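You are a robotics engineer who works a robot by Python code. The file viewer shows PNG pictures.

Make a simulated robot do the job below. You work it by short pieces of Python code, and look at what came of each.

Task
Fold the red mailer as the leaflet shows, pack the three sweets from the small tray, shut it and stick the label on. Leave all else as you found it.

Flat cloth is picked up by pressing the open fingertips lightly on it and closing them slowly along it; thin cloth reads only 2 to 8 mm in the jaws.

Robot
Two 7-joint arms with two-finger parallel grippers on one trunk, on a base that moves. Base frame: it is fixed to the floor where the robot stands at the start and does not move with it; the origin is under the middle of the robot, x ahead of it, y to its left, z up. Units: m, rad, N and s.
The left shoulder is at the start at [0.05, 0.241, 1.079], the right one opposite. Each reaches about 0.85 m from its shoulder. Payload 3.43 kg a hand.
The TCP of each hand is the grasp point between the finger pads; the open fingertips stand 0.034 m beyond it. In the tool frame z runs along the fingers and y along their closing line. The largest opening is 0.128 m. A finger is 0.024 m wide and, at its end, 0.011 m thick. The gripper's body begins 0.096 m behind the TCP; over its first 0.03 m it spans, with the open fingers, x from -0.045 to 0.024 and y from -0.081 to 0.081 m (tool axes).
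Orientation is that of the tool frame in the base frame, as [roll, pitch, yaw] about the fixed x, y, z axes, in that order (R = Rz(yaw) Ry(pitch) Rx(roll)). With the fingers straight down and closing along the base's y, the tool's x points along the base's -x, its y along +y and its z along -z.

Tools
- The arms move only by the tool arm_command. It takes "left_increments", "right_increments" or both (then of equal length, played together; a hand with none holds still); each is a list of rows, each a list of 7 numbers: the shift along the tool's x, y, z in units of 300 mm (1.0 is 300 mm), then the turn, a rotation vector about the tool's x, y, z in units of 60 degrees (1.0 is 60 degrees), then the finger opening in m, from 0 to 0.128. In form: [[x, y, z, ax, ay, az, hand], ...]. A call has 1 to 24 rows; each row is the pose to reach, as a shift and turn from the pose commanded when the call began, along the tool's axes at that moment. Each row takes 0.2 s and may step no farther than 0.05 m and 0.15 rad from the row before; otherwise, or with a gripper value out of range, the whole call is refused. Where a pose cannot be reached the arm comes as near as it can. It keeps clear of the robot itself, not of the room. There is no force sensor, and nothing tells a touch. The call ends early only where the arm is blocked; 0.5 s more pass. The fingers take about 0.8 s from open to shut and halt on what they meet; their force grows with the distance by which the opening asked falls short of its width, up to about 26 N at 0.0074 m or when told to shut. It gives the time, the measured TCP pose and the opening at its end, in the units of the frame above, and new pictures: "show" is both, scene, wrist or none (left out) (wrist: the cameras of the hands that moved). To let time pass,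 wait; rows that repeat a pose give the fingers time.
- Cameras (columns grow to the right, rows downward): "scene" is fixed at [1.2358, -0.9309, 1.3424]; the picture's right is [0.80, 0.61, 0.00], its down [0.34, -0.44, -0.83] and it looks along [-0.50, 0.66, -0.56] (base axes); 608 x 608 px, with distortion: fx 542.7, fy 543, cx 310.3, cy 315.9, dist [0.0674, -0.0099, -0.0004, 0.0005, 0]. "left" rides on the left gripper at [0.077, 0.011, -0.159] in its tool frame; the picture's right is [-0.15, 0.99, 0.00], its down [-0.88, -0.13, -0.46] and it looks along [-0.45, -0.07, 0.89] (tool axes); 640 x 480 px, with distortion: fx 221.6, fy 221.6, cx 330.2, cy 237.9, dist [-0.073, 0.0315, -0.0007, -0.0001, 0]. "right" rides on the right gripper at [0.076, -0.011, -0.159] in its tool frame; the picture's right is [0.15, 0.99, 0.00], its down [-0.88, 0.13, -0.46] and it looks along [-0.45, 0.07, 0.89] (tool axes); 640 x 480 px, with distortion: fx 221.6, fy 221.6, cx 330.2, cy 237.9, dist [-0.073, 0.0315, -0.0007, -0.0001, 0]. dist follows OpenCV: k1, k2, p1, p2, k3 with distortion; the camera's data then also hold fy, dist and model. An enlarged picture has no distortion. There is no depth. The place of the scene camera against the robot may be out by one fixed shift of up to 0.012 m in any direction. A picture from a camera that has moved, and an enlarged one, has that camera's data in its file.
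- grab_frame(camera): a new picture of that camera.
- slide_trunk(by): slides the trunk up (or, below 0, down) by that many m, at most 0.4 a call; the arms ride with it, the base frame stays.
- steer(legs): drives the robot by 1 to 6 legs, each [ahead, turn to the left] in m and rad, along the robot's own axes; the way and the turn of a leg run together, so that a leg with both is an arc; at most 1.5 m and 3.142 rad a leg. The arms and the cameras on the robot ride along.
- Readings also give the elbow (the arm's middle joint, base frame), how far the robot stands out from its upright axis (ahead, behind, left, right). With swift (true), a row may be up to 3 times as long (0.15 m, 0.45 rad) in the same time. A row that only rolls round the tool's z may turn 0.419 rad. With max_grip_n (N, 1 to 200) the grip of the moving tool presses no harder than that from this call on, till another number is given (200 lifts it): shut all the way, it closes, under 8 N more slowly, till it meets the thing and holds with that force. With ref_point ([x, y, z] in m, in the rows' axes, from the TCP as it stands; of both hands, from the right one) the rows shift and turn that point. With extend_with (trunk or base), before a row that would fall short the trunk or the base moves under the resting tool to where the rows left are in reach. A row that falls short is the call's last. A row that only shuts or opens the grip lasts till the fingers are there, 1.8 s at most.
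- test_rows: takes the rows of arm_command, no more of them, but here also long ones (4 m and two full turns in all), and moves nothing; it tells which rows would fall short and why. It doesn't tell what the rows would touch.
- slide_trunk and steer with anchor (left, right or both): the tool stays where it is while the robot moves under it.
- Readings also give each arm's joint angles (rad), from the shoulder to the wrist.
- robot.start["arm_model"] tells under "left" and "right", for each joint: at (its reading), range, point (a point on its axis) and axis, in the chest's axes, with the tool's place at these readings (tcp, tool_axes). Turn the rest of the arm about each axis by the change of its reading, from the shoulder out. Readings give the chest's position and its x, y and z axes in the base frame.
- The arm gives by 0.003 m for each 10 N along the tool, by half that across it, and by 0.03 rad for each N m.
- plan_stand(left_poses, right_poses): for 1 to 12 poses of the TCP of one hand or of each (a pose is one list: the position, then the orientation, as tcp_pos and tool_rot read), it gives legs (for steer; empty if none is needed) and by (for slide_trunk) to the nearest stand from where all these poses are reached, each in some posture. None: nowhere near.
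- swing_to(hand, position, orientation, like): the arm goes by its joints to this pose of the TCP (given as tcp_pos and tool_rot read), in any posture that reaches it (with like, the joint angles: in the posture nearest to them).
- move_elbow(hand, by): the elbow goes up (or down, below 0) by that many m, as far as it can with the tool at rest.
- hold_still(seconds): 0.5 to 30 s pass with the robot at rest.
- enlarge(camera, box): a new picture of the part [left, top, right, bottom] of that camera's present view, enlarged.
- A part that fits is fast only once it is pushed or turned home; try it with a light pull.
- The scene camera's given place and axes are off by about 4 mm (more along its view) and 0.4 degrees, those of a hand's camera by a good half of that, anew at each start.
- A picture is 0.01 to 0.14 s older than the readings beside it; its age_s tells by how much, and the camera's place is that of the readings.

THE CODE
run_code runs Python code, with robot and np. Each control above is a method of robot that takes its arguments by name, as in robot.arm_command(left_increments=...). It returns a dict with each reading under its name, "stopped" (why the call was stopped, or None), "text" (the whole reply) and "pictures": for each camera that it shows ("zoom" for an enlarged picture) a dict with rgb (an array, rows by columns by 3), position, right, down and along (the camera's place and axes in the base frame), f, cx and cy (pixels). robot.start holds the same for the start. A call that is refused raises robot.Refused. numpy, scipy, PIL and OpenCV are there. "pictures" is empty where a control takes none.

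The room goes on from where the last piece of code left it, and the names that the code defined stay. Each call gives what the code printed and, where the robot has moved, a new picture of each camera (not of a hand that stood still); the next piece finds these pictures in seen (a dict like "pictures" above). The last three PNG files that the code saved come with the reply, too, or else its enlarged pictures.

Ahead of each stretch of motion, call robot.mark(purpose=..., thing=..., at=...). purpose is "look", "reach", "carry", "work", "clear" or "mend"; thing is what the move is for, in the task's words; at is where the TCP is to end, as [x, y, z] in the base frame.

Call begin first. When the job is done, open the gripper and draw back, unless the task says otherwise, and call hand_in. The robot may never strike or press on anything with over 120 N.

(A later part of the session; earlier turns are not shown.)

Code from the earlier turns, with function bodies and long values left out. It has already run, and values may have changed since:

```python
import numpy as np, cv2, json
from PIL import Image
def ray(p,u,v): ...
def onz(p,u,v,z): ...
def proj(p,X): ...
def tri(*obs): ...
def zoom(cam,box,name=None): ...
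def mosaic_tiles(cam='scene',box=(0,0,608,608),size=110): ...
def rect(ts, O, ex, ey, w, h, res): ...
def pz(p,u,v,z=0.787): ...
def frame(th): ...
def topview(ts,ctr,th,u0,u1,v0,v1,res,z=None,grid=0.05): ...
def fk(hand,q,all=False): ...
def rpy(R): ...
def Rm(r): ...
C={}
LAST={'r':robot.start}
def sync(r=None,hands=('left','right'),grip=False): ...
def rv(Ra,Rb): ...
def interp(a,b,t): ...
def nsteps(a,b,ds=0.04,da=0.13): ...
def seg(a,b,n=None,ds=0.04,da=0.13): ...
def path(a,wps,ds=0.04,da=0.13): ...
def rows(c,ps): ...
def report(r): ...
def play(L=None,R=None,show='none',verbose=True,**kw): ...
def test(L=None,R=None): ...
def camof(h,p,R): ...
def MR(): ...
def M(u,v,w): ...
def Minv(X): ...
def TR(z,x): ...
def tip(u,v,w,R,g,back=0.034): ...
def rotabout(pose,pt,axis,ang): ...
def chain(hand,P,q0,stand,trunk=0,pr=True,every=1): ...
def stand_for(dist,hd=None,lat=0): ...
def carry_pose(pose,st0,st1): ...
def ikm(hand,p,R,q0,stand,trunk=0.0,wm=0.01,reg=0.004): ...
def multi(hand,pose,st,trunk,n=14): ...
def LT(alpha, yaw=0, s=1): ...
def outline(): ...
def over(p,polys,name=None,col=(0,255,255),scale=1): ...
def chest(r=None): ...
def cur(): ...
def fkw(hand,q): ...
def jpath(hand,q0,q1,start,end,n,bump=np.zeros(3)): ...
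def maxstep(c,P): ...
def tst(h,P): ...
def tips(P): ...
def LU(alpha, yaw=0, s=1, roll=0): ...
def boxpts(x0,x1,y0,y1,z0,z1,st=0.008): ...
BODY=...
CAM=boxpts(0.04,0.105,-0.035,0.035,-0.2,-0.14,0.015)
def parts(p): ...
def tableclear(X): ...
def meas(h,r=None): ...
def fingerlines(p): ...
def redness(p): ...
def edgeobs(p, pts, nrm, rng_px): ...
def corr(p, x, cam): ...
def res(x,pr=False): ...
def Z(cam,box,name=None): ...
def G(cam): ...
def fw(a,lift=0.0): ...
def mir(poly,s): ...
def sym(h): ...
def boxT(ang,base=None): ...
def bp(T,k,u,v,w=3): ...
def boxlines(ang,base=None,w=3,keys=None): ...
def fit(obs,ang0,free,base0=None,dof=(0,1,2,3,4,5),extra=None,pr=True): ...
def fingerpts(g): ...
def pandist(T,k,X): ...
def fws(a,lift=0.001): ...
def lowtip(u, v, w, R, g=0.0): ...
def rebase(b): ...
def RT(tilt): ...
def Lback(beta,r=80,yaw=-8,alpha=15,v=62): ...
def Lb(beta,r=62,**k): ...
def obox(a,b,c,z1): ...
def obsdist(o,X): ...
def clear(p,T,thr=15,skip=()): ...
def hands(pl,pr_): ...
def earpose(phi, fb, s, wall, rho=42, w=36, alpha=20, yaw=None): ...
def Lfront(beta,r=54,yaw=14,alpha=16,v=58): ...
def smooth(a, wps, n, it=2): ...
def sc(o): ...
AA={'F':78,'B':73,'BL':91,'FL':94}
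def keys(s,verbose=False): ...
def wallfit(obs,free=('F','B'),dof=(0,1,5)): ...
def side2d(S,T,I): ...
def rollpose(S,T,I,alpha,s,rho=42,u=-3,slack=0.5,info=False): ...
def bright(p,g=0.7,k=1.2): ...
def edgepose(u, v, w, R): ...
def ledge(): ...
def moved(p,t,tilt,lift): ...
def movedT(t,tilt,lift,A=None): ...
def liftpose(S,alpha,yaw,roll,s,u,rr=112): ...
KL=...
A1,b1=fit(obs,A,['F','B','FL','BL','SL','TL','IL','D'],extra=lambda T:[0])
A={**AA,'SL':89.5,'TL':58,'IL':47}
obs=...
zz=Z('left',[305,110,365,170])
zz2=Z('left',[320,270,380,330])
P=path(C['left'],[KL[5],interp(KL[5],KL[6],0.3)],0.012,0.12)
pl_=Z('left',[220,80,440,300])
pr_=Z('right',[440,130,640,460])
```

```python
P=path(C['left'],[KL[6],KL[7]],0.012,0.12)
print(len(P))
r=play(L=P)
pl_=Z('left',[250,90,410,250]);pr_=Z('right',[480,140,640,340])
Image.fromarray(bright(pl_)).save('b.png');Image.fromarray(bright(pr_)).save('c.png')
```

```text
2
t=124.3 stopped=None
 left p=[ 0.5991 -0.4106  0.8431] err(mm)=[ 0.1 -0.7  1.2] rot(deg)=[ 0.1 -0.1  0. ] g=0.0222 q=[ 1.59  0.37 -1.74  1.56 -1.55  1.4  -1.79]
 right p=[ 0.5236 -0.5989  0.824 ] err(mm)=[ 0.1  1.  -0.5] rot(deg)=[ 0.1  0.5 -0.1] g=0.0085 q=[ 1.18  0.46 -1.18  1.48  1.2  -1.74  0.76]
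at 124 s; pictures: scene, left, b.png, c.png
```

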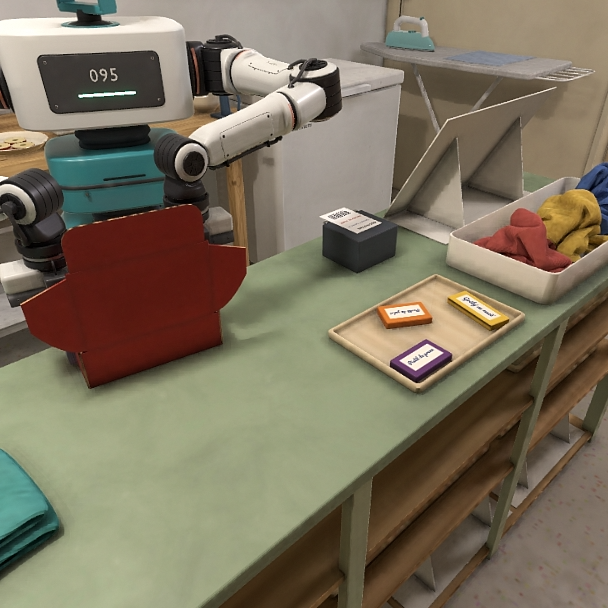

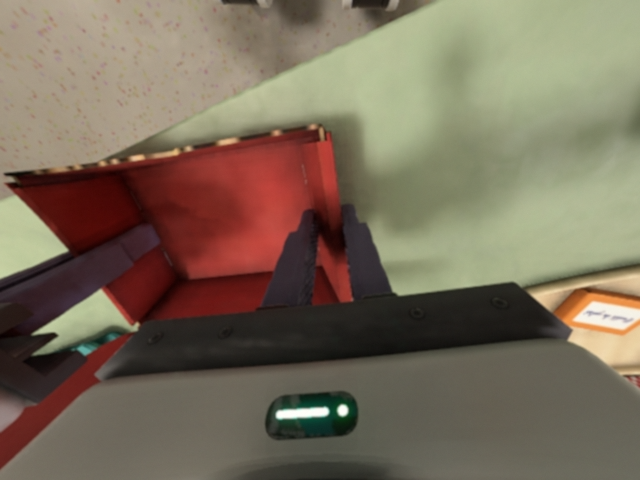

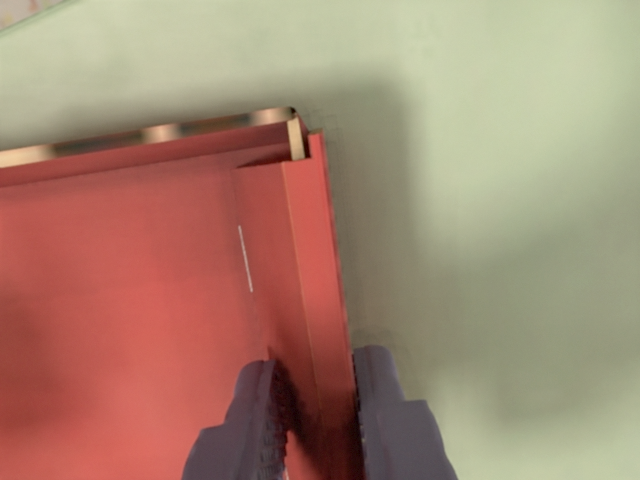

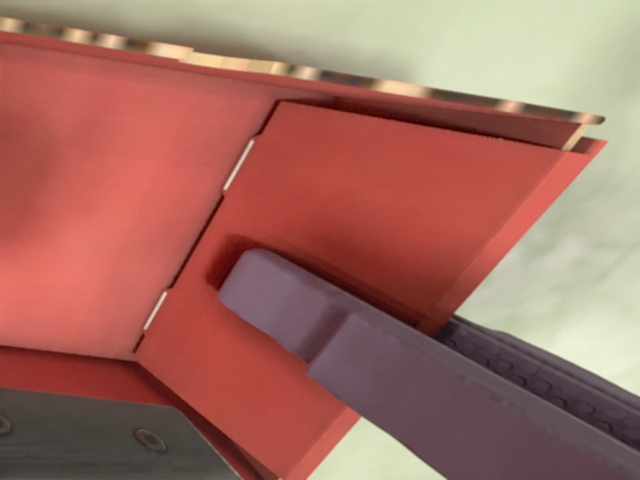

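```python
Rv=LU(90,0,1,90)
P=[tip(-3,110.3-g/2,w,Rv,g/1000) for g,w in [(18.5,24),(14.5,21),(10,18),(10,18),(10,15),(10,12)]]
r=play(L=P)
pl_=Z('left',[270,110,390,230]);pr_=Z('right',[510,160,630,310])
Image.fromarray(bright(pl_)).save('b.png');Image.fromarray(bright(pr_)).save('c.png')
zz=Z('right',[520,180,570,230]);Image.fromarray(bright(zz)).save('a.png')
```

```text
t=125.8 stopped=None
 left p=[ 0.5998 -0.4071  0.8411] err(mm)=[-1.4 -2.6 14.6] rot(deg)=[-1.2  0.3 -0.1] g=0.0175 q=[ 1.58  0.38 -1.74  1.56 -1.55  1.39 -1.8 ]
 right p=[ 0.5232 -0.5986  0.8241] err(mm)=[-0.3  1.3 -0.4] rot(deg)=[ 0.1  0.5 -0.2] g=0.0085 q=[ 1.18  0.46 -1.18  1.48  1.2  -1.74  0.76]
at 126 s; pictures: scene, left, b.png, c.png, a.png
```

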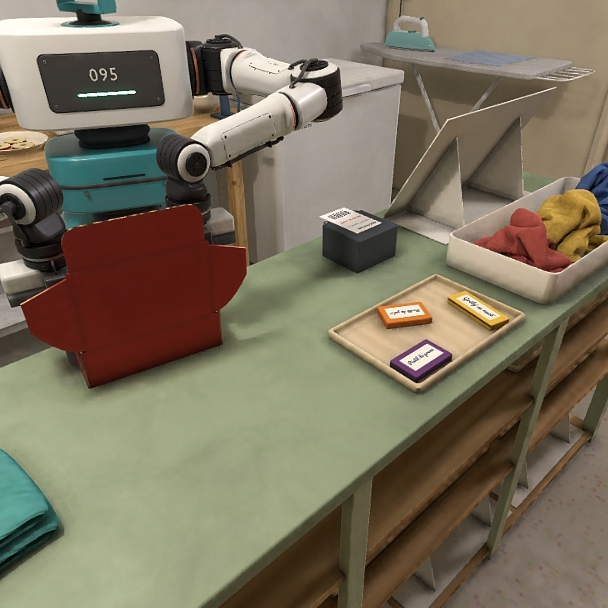

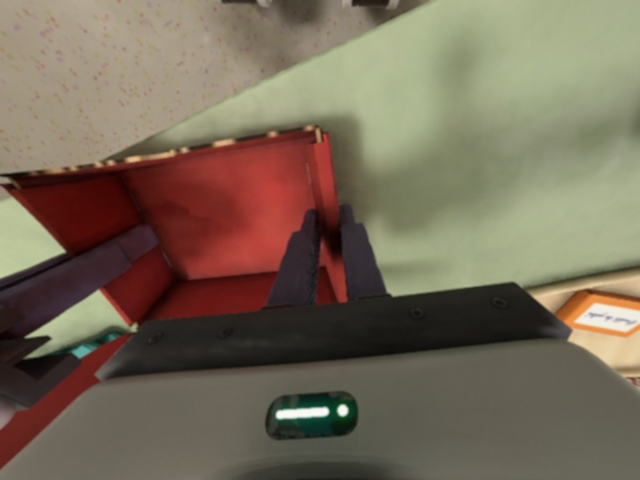

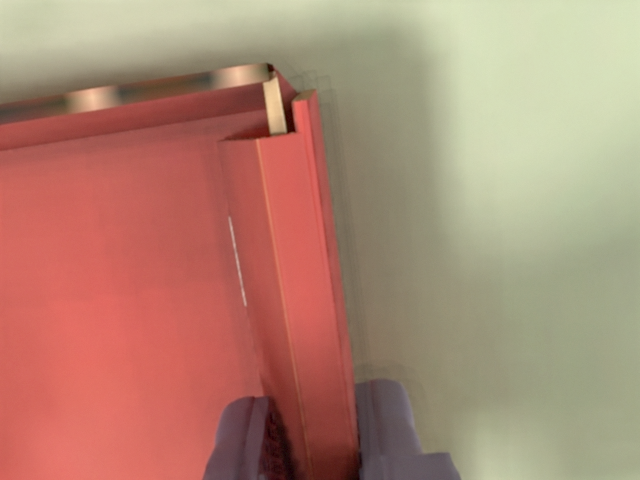

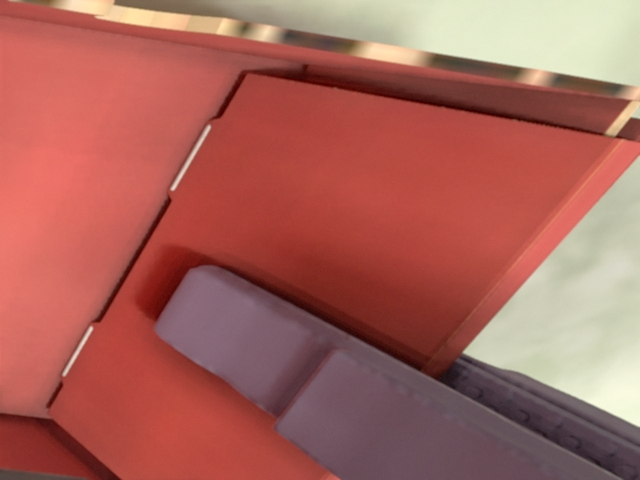

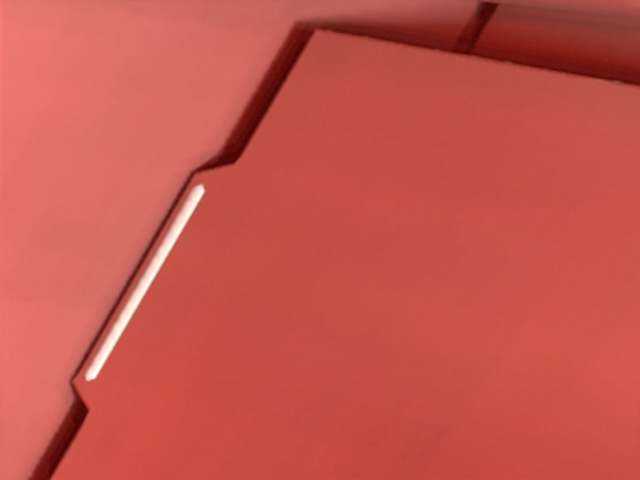

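```python
robot.mark(purpose='work',thing='left inner wall of the red mailer, tabs into the slots',at=[float(x) for x in tip(-3,105.3,28.5,Rv,0.01)[0]])
P=[tip(-3,v,w,Rv,0.010) for v,w in [(104.5,23),(105,28.5),(105.3,28.5)]]
r=play(L=P)
pl_=Z('left',[270,110,390,230]);pr_=Z('right',[510,160,630,310])
Image.fromarray(bright(pl_)).save('b.png');Image.fromarray(bright(pr_)).save('c.png')
zz=Z('right',[520,180,570,230]);Image.fromarray(bright(zz)).save('a.png')
```

```text
t=127.2 stopped=None
 left p=[ 0.6013 -0.4054  0.8427] err(mm)=[ 0.1 -0.9 -0.3] rot(deg)=[-1.   0.1  0.1] g=0.0150 q=[ 1.59  0.39 -1.74  1.57 -1.55  1.4  -1.79]
 right p=[ 0.5241 -0.5982  0.8251] err(mm)=[0.6 1.7 0.6] rot(deg)=[0.3 0.2 0. ] g=0.0085 q=[ 1.18  0.46 -1.18  1.48  1.2  -1.74  0.76]
at 127 s; pictures: scene, b.png, c.png, a.png
```

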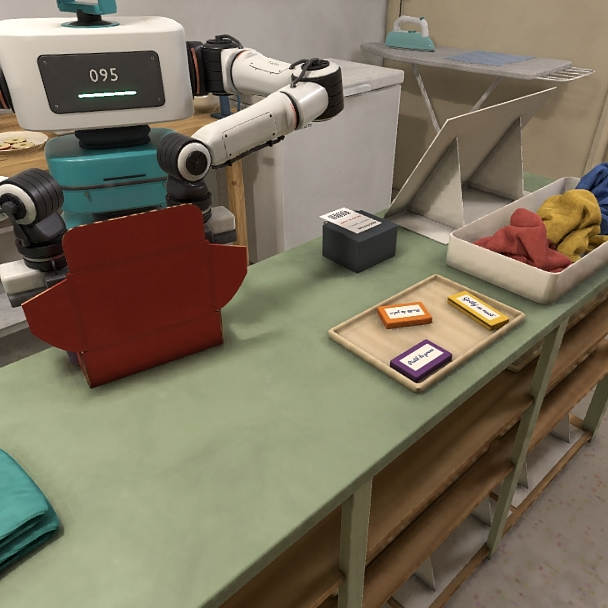

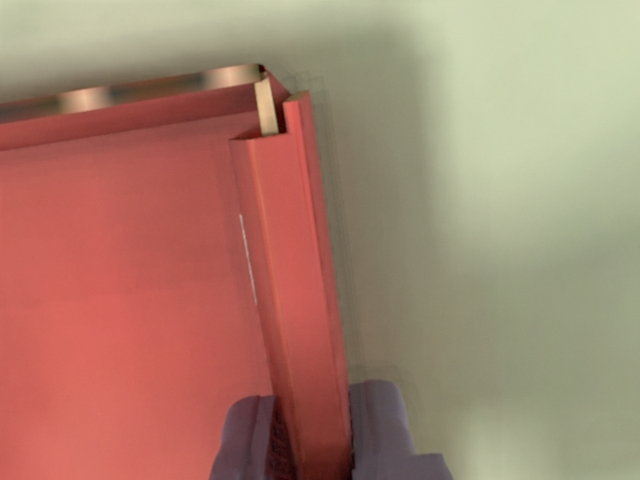

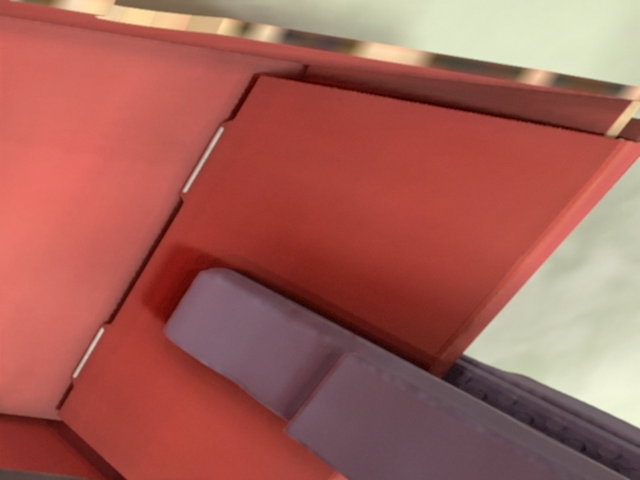

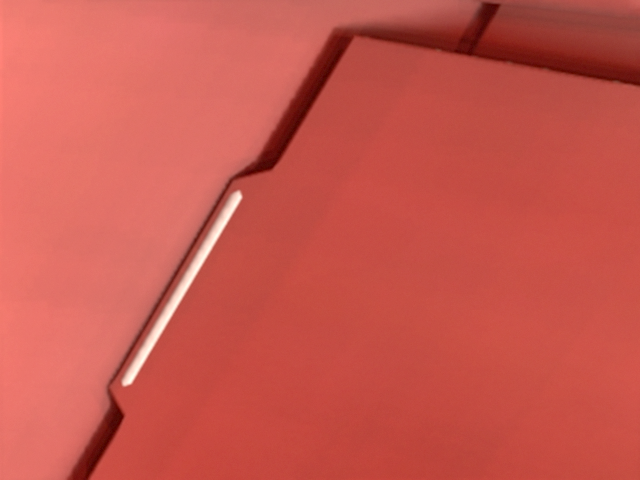

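```python
P=[tip(-3,v,w,Rv,0.007) for v,w in [(105.5,29),(105.5,29)]]
r=play(L=P)
pl_=Z('left',[270,110,390,230]);pr_=Z('right',[510,160,630,310])
Image.fromarray(bright(pl_)).save('b.png');Image.fromarray(bright(pr_)).save('c.png')
zz=Z('right',[520,180,570,230]);Image.fromarray(bright(zz)).save('a.png')
```

```text
t=128.3 stopped=None
 left p=[ 0.6025 -0.405   0.8429] err(mm)=[ 1.3 -0.7 -0.6] rot(deg)=[-0.2 -0.4  0.2] g=0.0090 q=[ 1.6   0.38 -1.74  1.57 -1.56  1.41 -1.78]
 right p=[ 0.5229 -0.5986  0.8268] err(mm)=[-0.6  1.3  2.3] rot(deg)=[ 0.   0.1 -0. ] g=0.0085 q=[ 1.18  0.46 -1.18  1.48  1.2  -1.74  0.76]
at 128 s; pictures: scene, left, b.png, c.png, a.png
```

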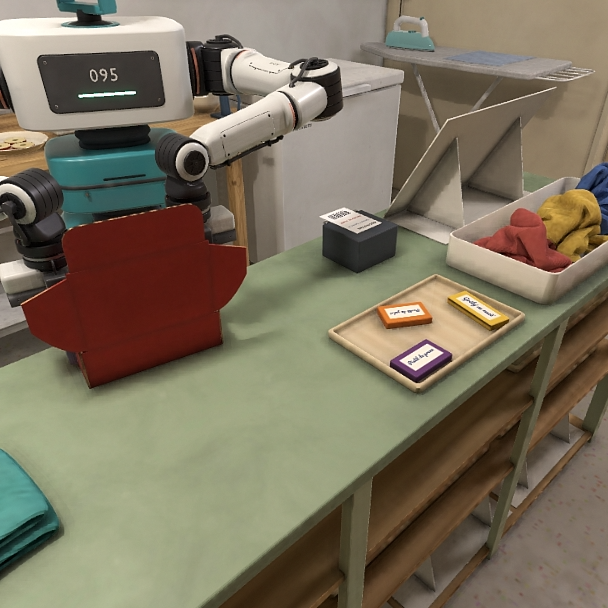

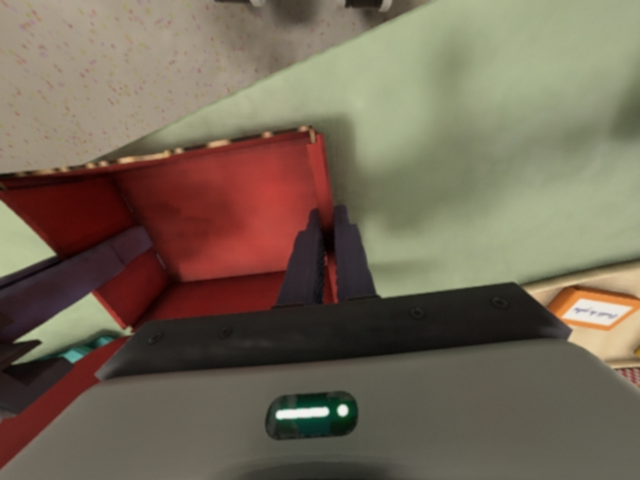

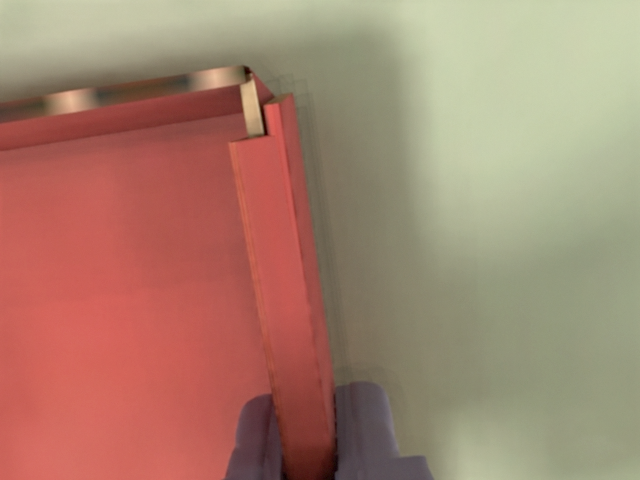

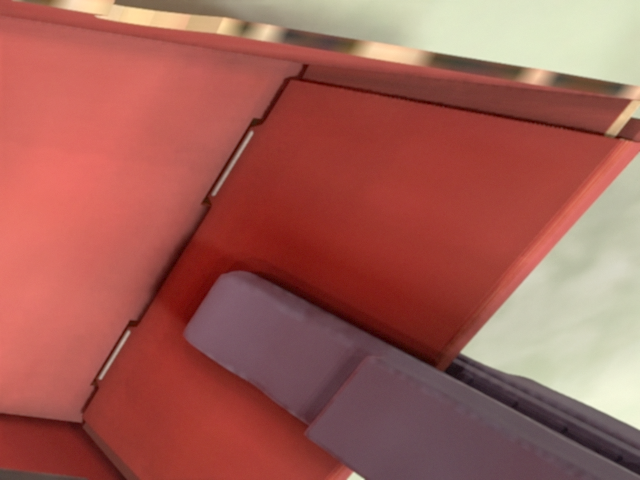

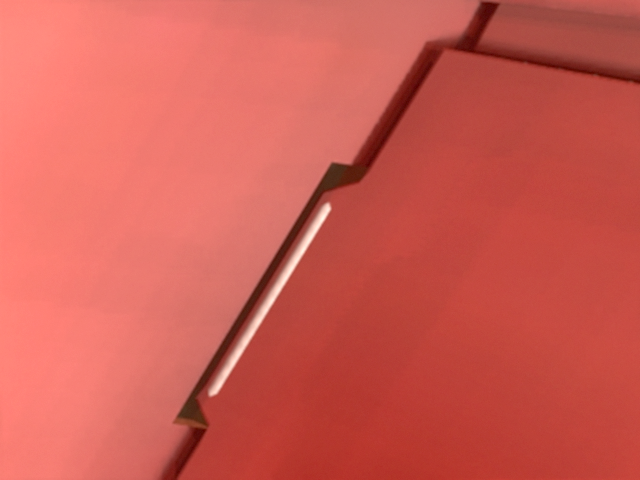

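```python
P=[tip(-3,105.3,w,Rv,0.007) for w in (25,21,18)]
r=play(L=P)
pl_=Z('left',[270,110,390,230]);pr_=Z('right',[510,160,630,310])
Image.fromarray(bright(pl_)).save('b.png');Image.fromarray(bright(pr_)).save('c.png')
zz=Z('right',[520,180,570,230]);Image.fromarray(bright(zz)).save('a.png')
```

```text
t=129.2 stopped=None
 left p=[ 0.603  -0.4047  0.8394] err(mm)=[ 1.8 -0.2  6.9] rot(deg)=[-0.1 -0.6 -0. ] g=0.0096 q=[ 1.59  0.38 -1.74  1.56 -1.56  1.41 -1.79]
 right p=[ 0.5224 -0.5985  0.8268] err(mm)=[-1.1  1.4  2.3] rot(deg)=[ 0.1  0.5 -0.1] g=0.0085 q=[ 1.18  0.46 -1.18  1.48  1.2  -1.74  0.76]
at 129 s; pictures: scene, b.png, c.png, a.png
```

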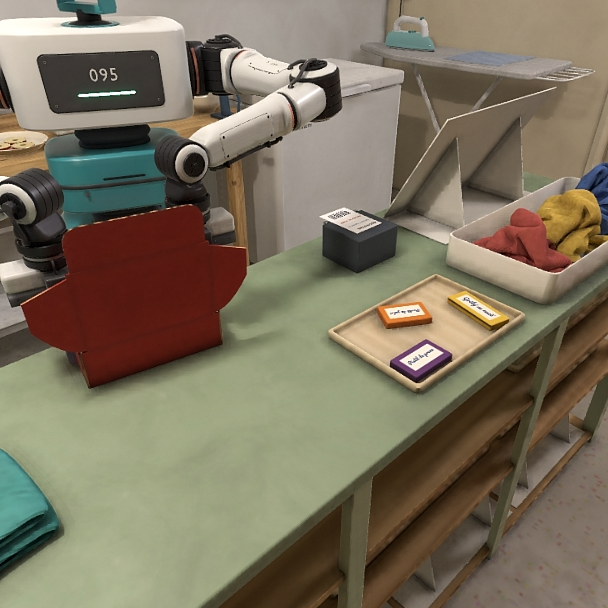

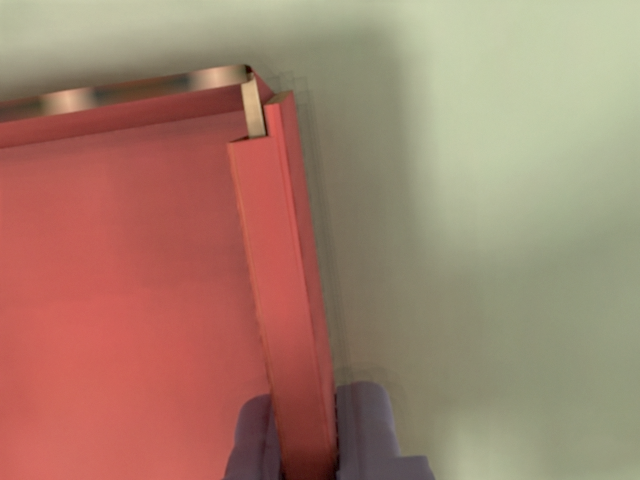

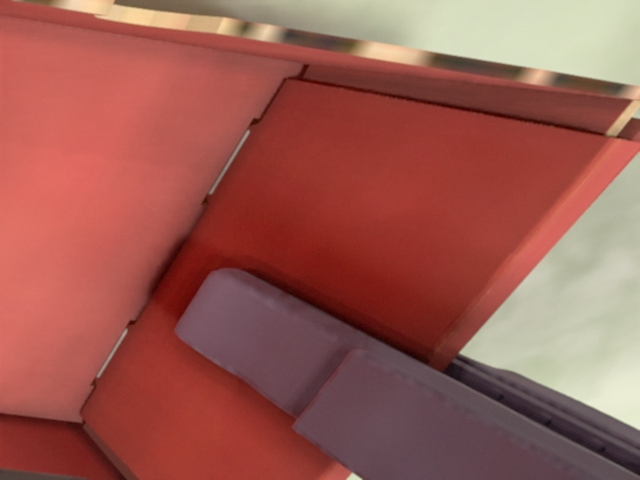

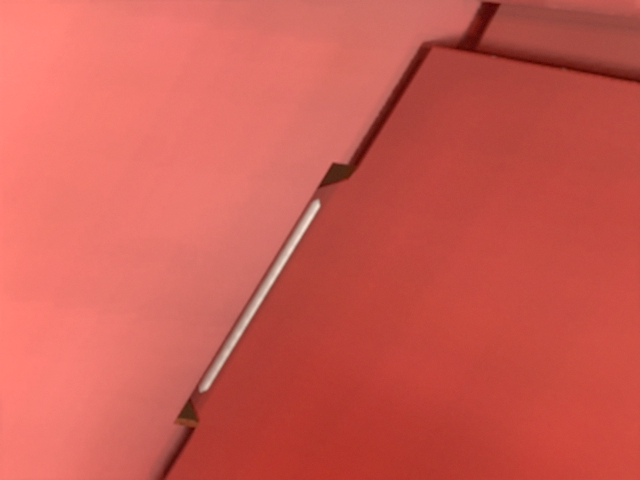

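```python
pl0=G('left'); pr0=G('right')
T=boxT(AA)
ims=[]
for cam,p0,v in (('left',pl0,-100),('right',pr0,100)):
    row=[]
    for u in (-36,36):
        c=proj(p0,M(u-2,v,3))[0]; h=20
        zz=Z(cam,[int(c[0]-h*4/3),int(c[1]-h),int(c[0]+h*4/3),int(c[1]+h)]); row.append(bright(zz))
    ims.append(np.hstack(row))
Image.fromarray(np.vstack(ims)).save('a.png')
```

```text
at 129 s; pictures: a.png
```

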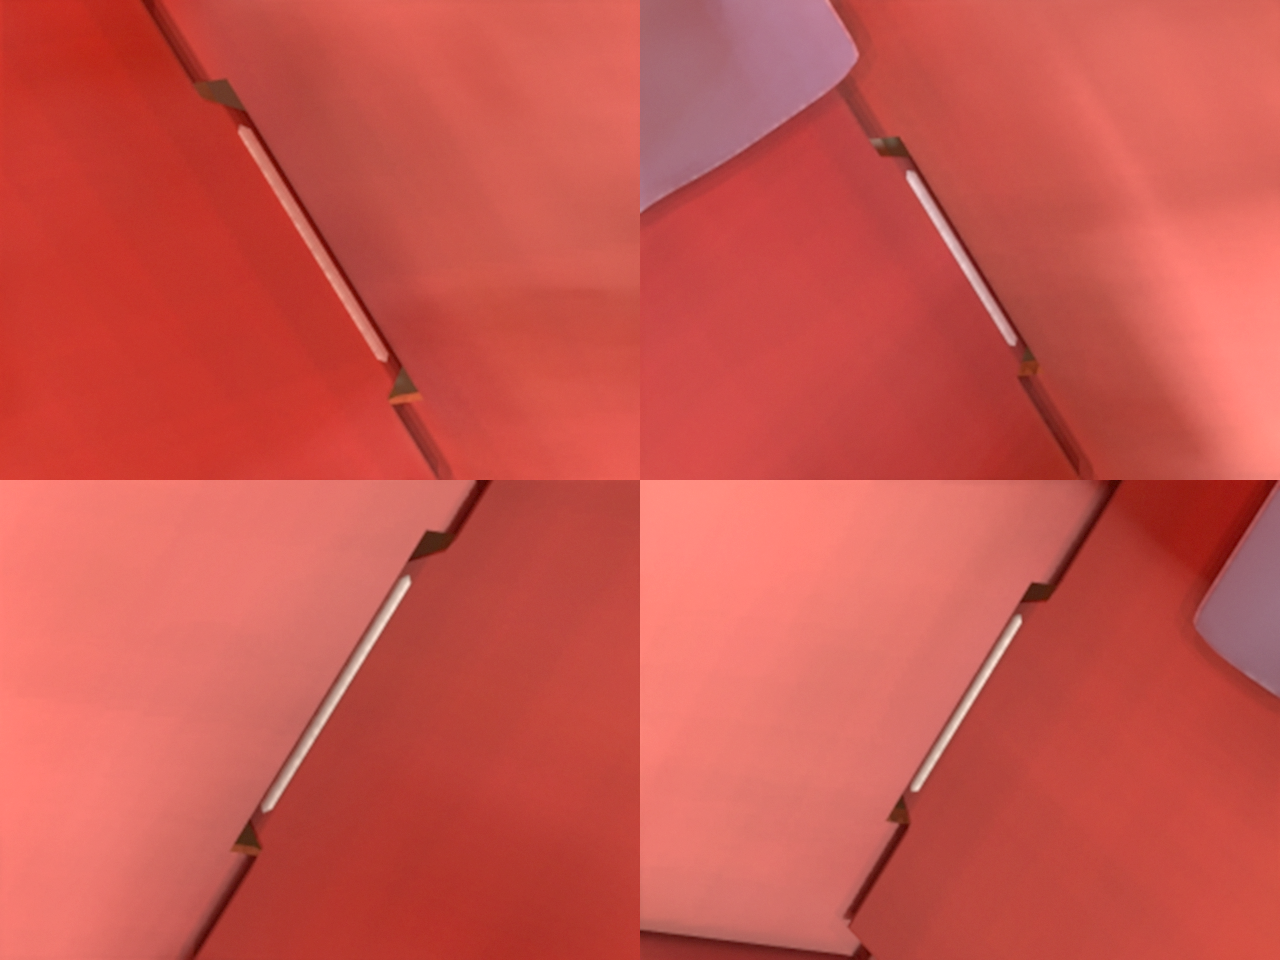

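```python
robot.mark(purpose='clear',thing='side walls of the red mailer',at=[float(x) for x in tip(-3,105,25,Rv,0.014)[0]])
P=[tip(-3,105,w,Rv,0.015) for w in (21,25)]
PR_=[(C['right'][0],C['right'][1],0.015)]*2
r=play(L=P,R=PR_)
def tabs(name='a.png'):
    pl0=G('left'); pr0=G('right'); ims=[]
    for cam,p0,v in (('left',pl0,-100),('right',pr0,100)):
        row=[]
        for u in (-36,36):
            c=proj(p0,M(u-2,v,3))[0]; h=20
            zz=Z(cam,[int(c[0]-h*4/3),int(c[1]-h),int(c[0]+h*4/3),int(c[1]+h)]); row.append(bright(zz))
        ims.append(np.hstack(row))
    Image.fromarray(np.vstack(ims)).save(name)
tabs()
pl_=Z('left',[270,110,390,230]);pr_=Z('right',[290,110,410,230])
Image.fromarray(np.hstack([bright(pl_),bright(pr_)])).save('b.png')
```

```text
t=130.2 stopped=None
 left p=[ 0.6024 -0.4042  0.8398] err(mm)=[1.3 0.6 0.3] rot(deg)=[-0.1  0.2  0. ] g=0.0144 q=[ 1.59  0.38 -1.74  1.56 -1.55  1.41 -1.8 ]
 right p=[ 0.5229 -0.5987  0.8263] err(mm)=[-0.6  1.2  1.8] rot(deg)=[ 0.1  0.5 -0.1] g=0.0146 q=[ 1.18  0.46 -1.18  1.48  1.2  -1.74  0.76]
at 130 s; pictures: scene, right, left, a.png, b.png
```

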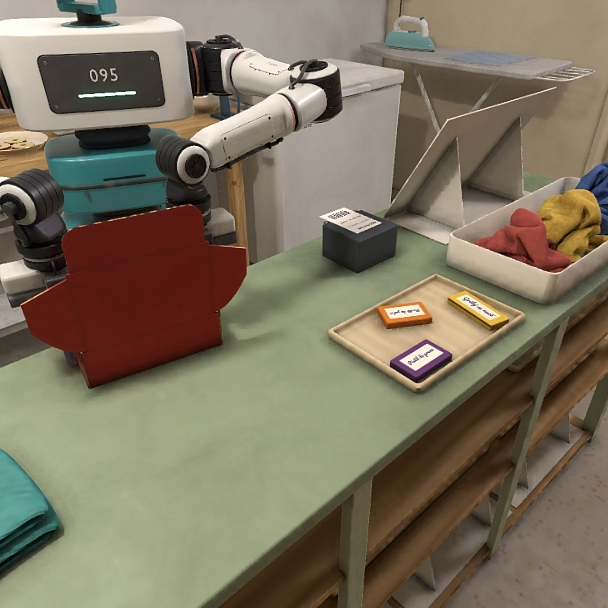

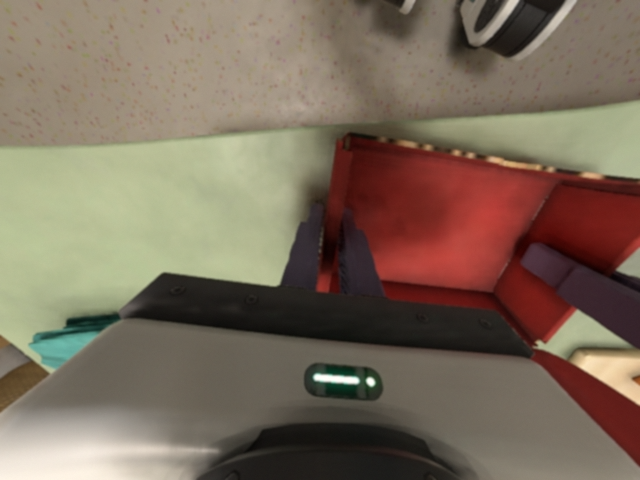

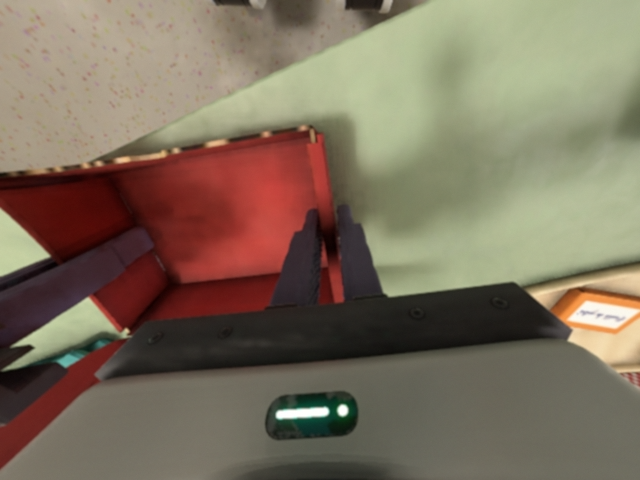

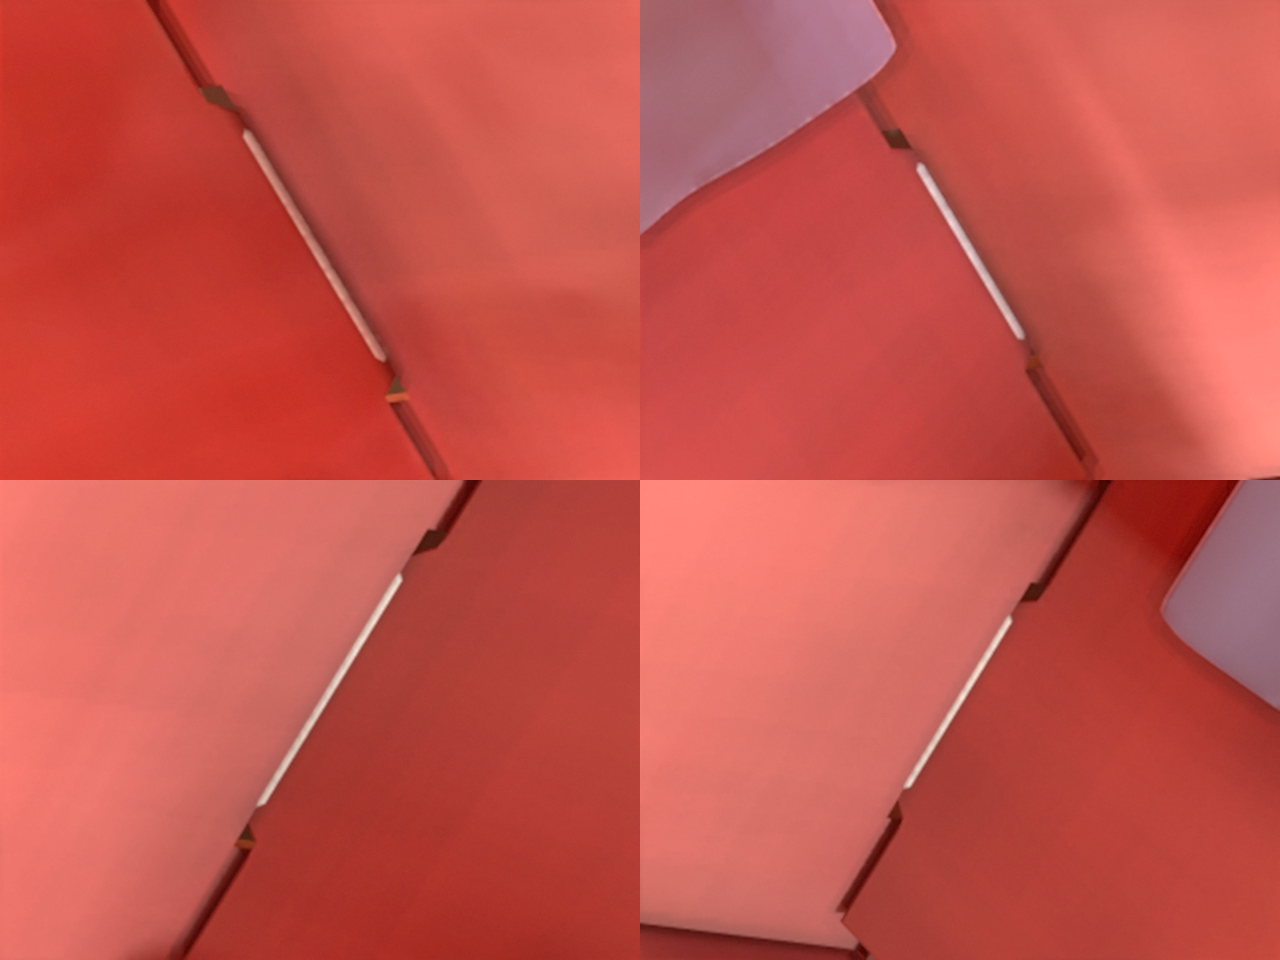

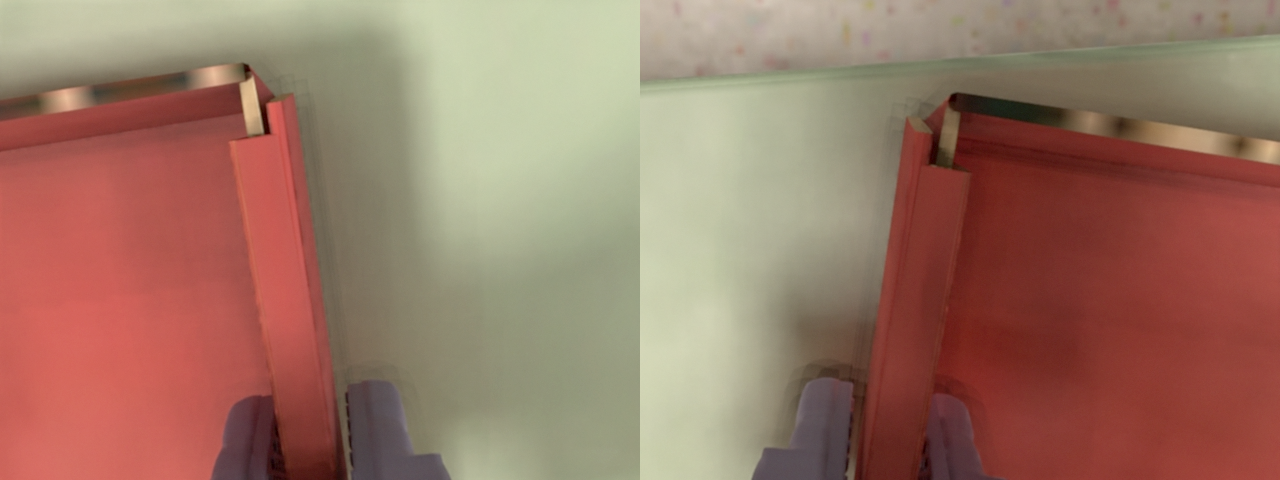

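```python
AA.update({'SL':90,'TL':87,'IL':93})
zo=Z('scene',[368,278,442,352]); zy=Z('scene',[440,272,514,346]); zp=Z('scene',[384,325,458,399])
Image.fromarray(zo['rgb']).save('a.png');Image.fromarray(zy['rgb']).save('b.png');Image.fromarray(zp['rgb']).save('c.png')
```

```text
at 130 s; pictures: a.png, b.png, c.png
```

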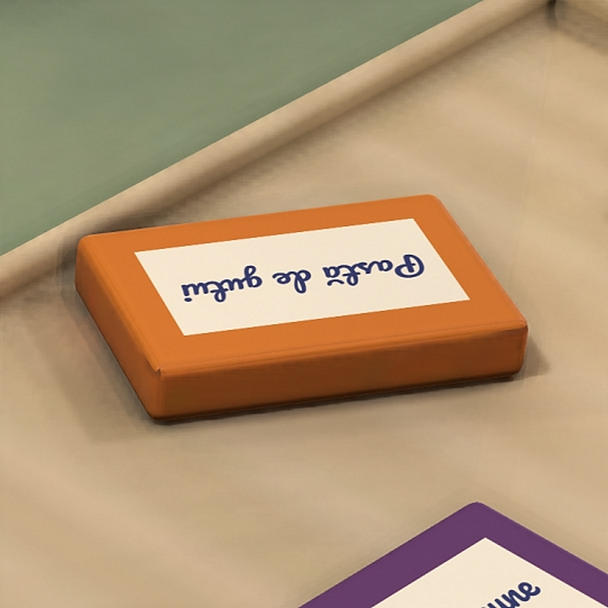

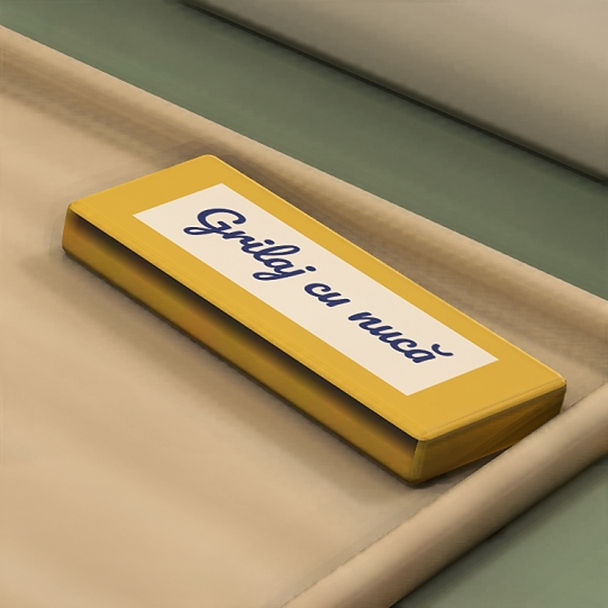

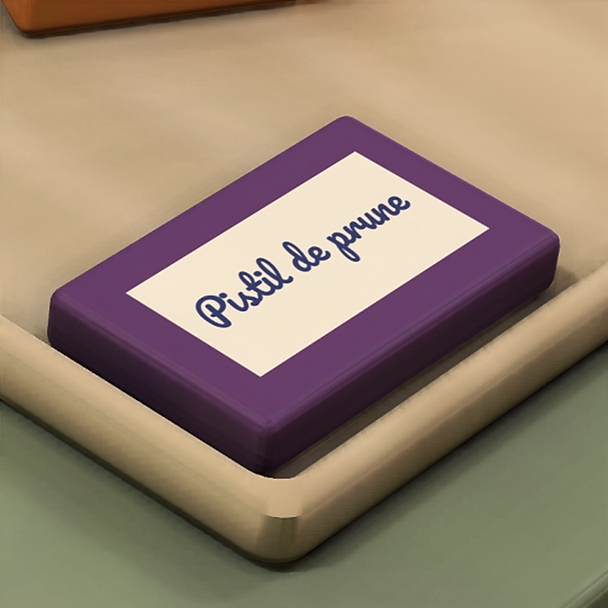

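```python
zl=Z('left',[540,270,640,345]); Image.fromarray(zl['rgb']).save('a.png')
SW={}
lab={'o':(zo,[(134,252),(414,218),(470,299),(185,336)]),'y':(zy,[(133,214),(222,183),(499,359),(407,395)]),'p':(zp,[(126,293),(355,152),(489,228),(260,376)])}
out={'o':[(76,237),(433,193),(529,324),(158,371)],'y':[(66,206),(211,153),(569,381),(421,444)],'p':[(48,295),(346,114),(562,236),(268,431)]}
vert={'o':((158,371),(157,419)),'y':((421,444),(417,484)),'p':((268,431),(268,478))}
for k in lab:
    p_=lab[k][0]
    for z in (0.800,):
        X=np.array([onz(p_,*q,z) for q in lab[k][1]]); Y=np.array([onz(p_,*q,z) for q in out[k]])
        print(k,z,'lab ctr',np.round(X.mean(0),4),'sides',np.round([np.linalg.norm(X[i]-X[(i+1)%4])*1000 for i in range(4)],1),'out ctr',np.round(Y.mean(0),4),np.round([np.linalg.norm(Y[i]-Y[(i+1)%4])*1000 for i in range(4)],1))
        t=onz(p_,*vert[k][0],z); hs=np.linspace(0.005,0.03,251); e=[np.linalg.norm(proj(p_,t-[0,0,h])[0]-vert[k][1]) for h in hs]; print('  thickness',hs[np.argmin(e)])
```

```text
o 0.8 lab ctr [ 0.8789 -0.1788  0.8   ] sides [65.3 33.1 64.9 33.6] out ctr [ 0.8794 -0.1804  0.8   ] [83.9 53.7 83.5 53.4]
  thickness 0.012299999999999998
y 0.8 lab ctr [ 0.9761 -0.0858  0.8   ] sides [26.8 83.6 27.2 83.8] out ctr [ 0.9769 -0.0883  0.8   ] [ 44.6 108.2  44.6 108.7]
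  thickness 0.009899999999999999
p 0.8 lab ctr [ 0.9639 -0.2777  0.8   ] sides [68.6 33.  68.7 33. ] out ctr [ 0.9644 -0.2792  0.8   ] [89.1 53.3 88.5 53.6]
  thickness 0.011099999999999999
at 130 s; pictures: a.png
```

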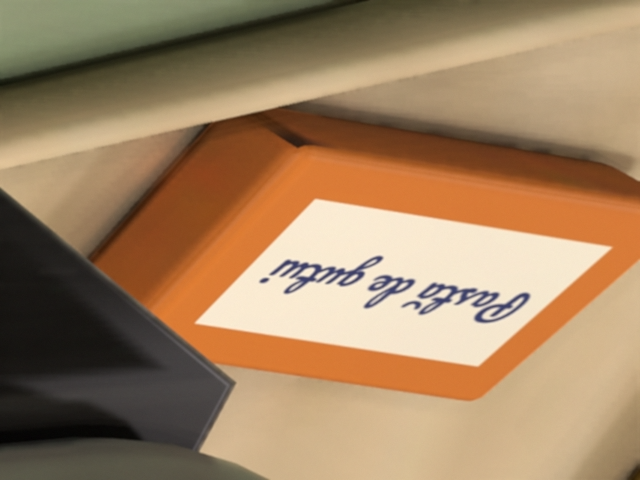

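```python
for a_,b_ in zip(lab['o'][1],[(316,199),(612,246),(479,366),(195,323)]):
    X,e=tri((zo,*a_),(zl,*b_)); print(np.round(X,4),np.round(np.array(e)*1000,1))
ts=[Z('scene',b) for b in ([320,265,430,375],[420,260,530,370],[360,310,470,420])]
im=topview(ts,[0.926,-0.178,0.796],np.radians(-11.3),-0.13,0.13,-0.18,0.18,0.0004,z=0.797,grid=0.05)
Image.fromarray(im).save('a.png')
```

```text
[ 0.8464 -0.1947  0.8024] [0.7 0.7]
[ 0.8888 -0.1454  0.8021] [0.5 0.5]
[ 0.9137 -0.1672  0.8023] [0.6 0.6]
[ 0.8718 -0.2162  0.8022] [0.7 0.7]
at 130 s; pictures: a.png
```

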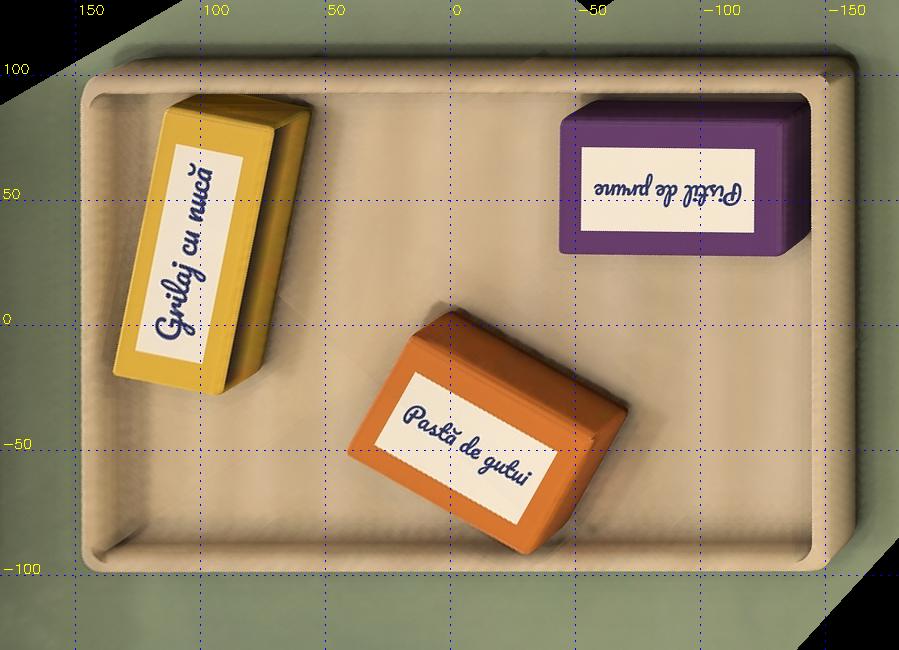

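```python
r=LAST['r']; print({k:v for k,v in r.items() if k not in('pictures','text')})
am=robot.start['arm_model']
for h in am:
    print(h,[ (np.round(j['range'],2)) for j in am[h]['joints']] if 'joints' in am[h] else am[h])
print(tri((zo,78,287),(zl,265,112)),tri((zo,76,237),(zl,300,147)))
print(BODY.min(0),BODY.max(0),CAM.min(0),CAM.max(0))
```

```text
{'stopped': None, 't': 130.2, 'left_tcp_pos': [0.6024, -0.4042, 0.8398], 'left_tool_rot': [-3.139, -0.002, 2.764], 'left_gripper_width': 0.0144, 'left_joint angles': [1.587, 0.377, -1.738, 1.557, -1.552, 1.41, -1.796], 'left_elbow': [0.6306, -0.1105, 1.1237], 'right_tcp_pos': [0.5229, -0.5987, 0.8263], 'right_tool_rot': [-3.139, -0.009, 2.762], 'right_gripper_width': 0.0146, 'right_joint angles': [1.176, 0.457, -1.183, 1.478, 1.201, -1.74, 0.757], 'right_elbow': [0.2413, -0.6902, 1.0193], "left joints allow a turn about the tool's z of": [1.222, -4.712], "right joints allow a turn about the tool's z of": [2.443, -3.665], 'trunk travel left (down, up)': [-0.294, 0.107], 'robot x, y, heading': [0.1579, -0.2202, -0.544], 'stands out': [0.56, 0.28, 0.4, 0.433], 'chest position': [0.1587, -0.2171, 1.1225], 'chest axes': [[0.8547, -0.5191, -0.0001], [0.5191, 0.8547, 0.0], [0.0001, 0.0, 1.0]]}
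left {'at': [1.77587, -0.00419, -1.39836, 1.30952, -1.41302, 1.78652, -1.79158], 'range': [[-1.15192, 2.96706], [-0.40143, 2.56563], [-2.56563, 2.56563], [0.03491, 2.51327], [-2.86234, 2.86234], [-2.00713, 2.00713], [-3.00197, 3.00197]], 'point': [[0.05, 0.1768, 0.0], [0.05, 0.2412, 0.0], [0.141, 0.2408, 0.0189], [0.3527, 0.2202, 0.0665], [0.3925, 0.1337, 0.0901], [0.4364, -0.0606, 0.1338], [0.4364, -0.0607, 0.0788]], 'axis': [[0.0, -1.0, 0.0], [-0.2037, 0.0, 0.979], [-0.979, 0.0041, -0.2037], [0.2, -0.1716, -0.9646], [-0.2153, 0.9528, -0.2142], [0.9754, 0.2204, 0.0001], [-0.0001, 0.0001, 1.0]], 'slides': [False, False, False, False, False, False, False], 'tcp': [0.4365, -0.0607, -0.1022], 'tool_axes': [[-1.0, -0.0016, -0.0001], [-0.0016, 1.0, -0.0001], [0.0001, -0.0001, -1.0]]}
right {'at': [0.17, 2.15635, -0.01833, 2.08427, 2.15932, -1.43693, 0.41609], 'range': [[-1.15192, 2.96706], [-0.40143, 2.56563], [-2.56563, 2.56563], [0.03491, 2.51327], [-2.86234, 2.86234], [-2.00713, 2.00713], [-3.00197, 3.00197]], 'point': [[0.05, -0.1767, 0.0], [0.05, -0.2411, 0.0], [0.0413, -0.3187, 0.0507], [0.0408, -0.4997, 0.172], [0.1359, -0.4759, 0.1702], [0.3208, -0.3942, 0.143], [0.3208, -0.3942, 0.088]], 'axis': [[0.0, -1.0, 0.0], [-0.9856, 0.0, -0.1692], [-0.0935, -0.8334, 0.5447], [-0.1229, 0.5526, 0.8243], [0.9066, 0.4005, -0.1333], [0.4041, -0.9147, -0.0001], [0.0, 0.0001, -1.0]], 'slides': [False, False, False, False, False, False, False], 'tcp': [0.3208, -0.3942, -0.093], 'tool_axes': [[-1.0, 0.0001, 0.0], [0.0001, 1.0, 0.0001], [0.0, 0.0001, -1.0]]}
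(array([ 0.8339, -0.194 ,  0.7899]), [0.002703264844315748, 0.0027032648443158537]) (array([ 0.8323, -0.1958,  0.8013]), [0.0005752443231251393, 0.0005752443231251233])
[-0.048 -0.081 -0.29 ] [ 0.048  0.081 -0.096] [ 0.04  -0.035 -0.2  ] [ 0.105  0.035 -0.14 ]
at 130 s; pictures: none, as the robot has not moved
```

```python
def panelpose(T,k,uvw,zl,xl,g,back=0.034):
    # tool pose given in the flat-blank coordinates of panel k
    R,t=T[k]; z=np.array(zl,float);z/=np.linalg.norm(z);x=np.array(xl,float);x=x-z*(x@z);x/=np.linalg.norm(x)
    Rt=R@np.stack([x,np.cross(z,x),z],1); return (bp(T,k,*uvw)-Rt[:,2]*back,Rt,g)
def flappose(D,psi,s,cam=1,along=92,depth=32,g=0.001,lean=0,A=None):
    k='DL' if s>0 else 'DR'; T=boxT({**(A or AA),'D':D,k:psi}); a=np.radians(lean)
    return panelpose(T,k,(138.5+along,s*(98+depth),1.5),(-np.cos(a),-s*np.sin(a),0),(0,s*cam,0),g)
st,tr=cur()
for h,s in (('left',1),('right',-1)):
    q0=LAST['r'][h+'_joint angles']
    for cam in (1,-1):
        Pk=[flappose(0,0,s,cam,along=160),flappose(0,0,s,cam),flappose(3,45,s,cam),flappose(8,95,s,cam),flappose(35,95,s,cam),flappose(63,95,s,cam),flappose(63,90,s,cam,along=140)]
        q=np.array(q0); print(h,cam)
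        if cam==-1: q[6]+= np.pi if q[6]<0 else -np.pi
        for p in Pk:
            q,e=ikm(h,p[0],p[1],q,st,tr); print('  ',np.round(q,2),'%.4f'%e,'elbow',np.round(Minv(fkw(h,q)[2][3])))
```

```text
left 1
   [ 1.77  0.4  -1.39  1.53 -1.57  1.77 -2.98] 0.1173 elbow [-95. 401. 403.]
   [ 1.81  0.43 -1.66  1.62 -1.57  1.53 -2.98] 0.1082 elbow [-98. 408. 410.]
   [ 1.8   0.33 -1.65  1.25 -1.34  1.65 -2.83] 0.0003 elbow [-93. 377. 409.]
   [ 1.85  0.31 -1.71  1.39 -1.35  1.55 -1.82] 0.0001 elbow [-96. 371. 423.]
   [ 1.86  0.36 -1.78  2.01 -1.89  1.49 -1.22] 0.0002 elbow [-97. 388. 422.]
   [ 1.84  0.01 -2.17  2.21 -2.39  1.73 -0.55] 0.0003 elbow [-98. 283. 412.]
   [ 1.99 -0.11 -2.14  2.31 -2.19  1.73 -0.47] 0.0002 elbow [-123.  248.  457.]
left -1
   [ 1.91  0.2  -1.7   0.87 -1.21  1.79 -0.72] 0.0006 elbow [-101.  338.  443.]
   [ 1.86  0.25 -1.82  1.03 -1.18  1.62 -0.66] 0.0000 elbow [-95. 354. 424.]
   [ 1.95  0.29 -1.91  1.25 -1.13  1.5   0.25] 0.0001 elbow [-103.  370.  448.]
   [ 2.06  0.25 -2.02  1.39 -1.09  1.35  1.24] 0.0001 elbow [-115.  358.  478.]
   [ 2.14  0.26 -2.05  2.01 -1.73  1.21  1.99] 0.0002 elbow [-126.  365.  497.]
   [ 1.87 -0.02 -2.2   2.21 -2.36  1.7   2.63] 0.0003 elbow [-103.  276.  424.]
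   [ 1.97 -0.1  -2.13  2.31 -2.21  1.76  2.65] 0.0003 elbow [-119.  252.  451.]
right 1
   [ 1.79  0.06 -1.38  0.46  1.51 -1.93 -1.32] 0.0013 elbow [-176. -180.  414.]
   [ 1.74  0.19 -1.61  0.71  1.72 -1.76 -1.2 ] 0.0001 elbow [-180. -217.  393.]
   [ 1.83  0.34 -1.76  1.07  1.85 -1.63 -0.24] 0.0002 elbow [-202. -261.  416.]
   [ 1.9   0.4  -1.82  1.33  1.85 -1.49  0.8 ] 0.0002 elbow [-216. -278.  432.]
   [ 1.85  0.73 -1.8   2.09  1.22 -1.24  1.36] 0.0002 elbow [-273. -359.  404.]
   [ 1.48  0.84 -1.96  2.42  0.13 -1.37  1.83] 0.0003 elbow [-293. -381.  313.]
   [ 1.54  0.81 -1.96  2.49  0.22 -1.48  1.76] 0.0264 elbow [-284. -376.  327.]
right -1
   [ 2.48  0.27 -2.55  1.91  1.46 -0.63 -2.98] 0.1785 elbow [-290. -232.  571.]
   [ 2.35  0.26 -2.55  1.89  1.41 -0.63 -2.98] 0.1597 elbow [-262. -237.  542.]
   [ 1.72  0.44 -1.52  1.38  1.58 -1.67 -2.98] 0.0508 elbow [-211. -290.  385.]
   [ 1.77  0.42 -1.61  1.33  1.7  -1.61 -2.31] 0.0001 elbow [-210. -283.  400.]
   [ 1.67  0.75 -1.6   2.09  1.16 -1.37 -1.83] 0.0002 elbow [-270. -363.  365.]
   [ 1.31  0.87 -1.79  2.42  0.11 -1.38 -1.43] 0.0003 elbow [-307. -386.  283.]
   [ 1.37  0.84 -1.8   2.49  0.19 -1.5  -1.5 ] 0.0264 elbow [-297. -381.  294.]
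at 130 s; pictures: none, as the robot has not moved
```

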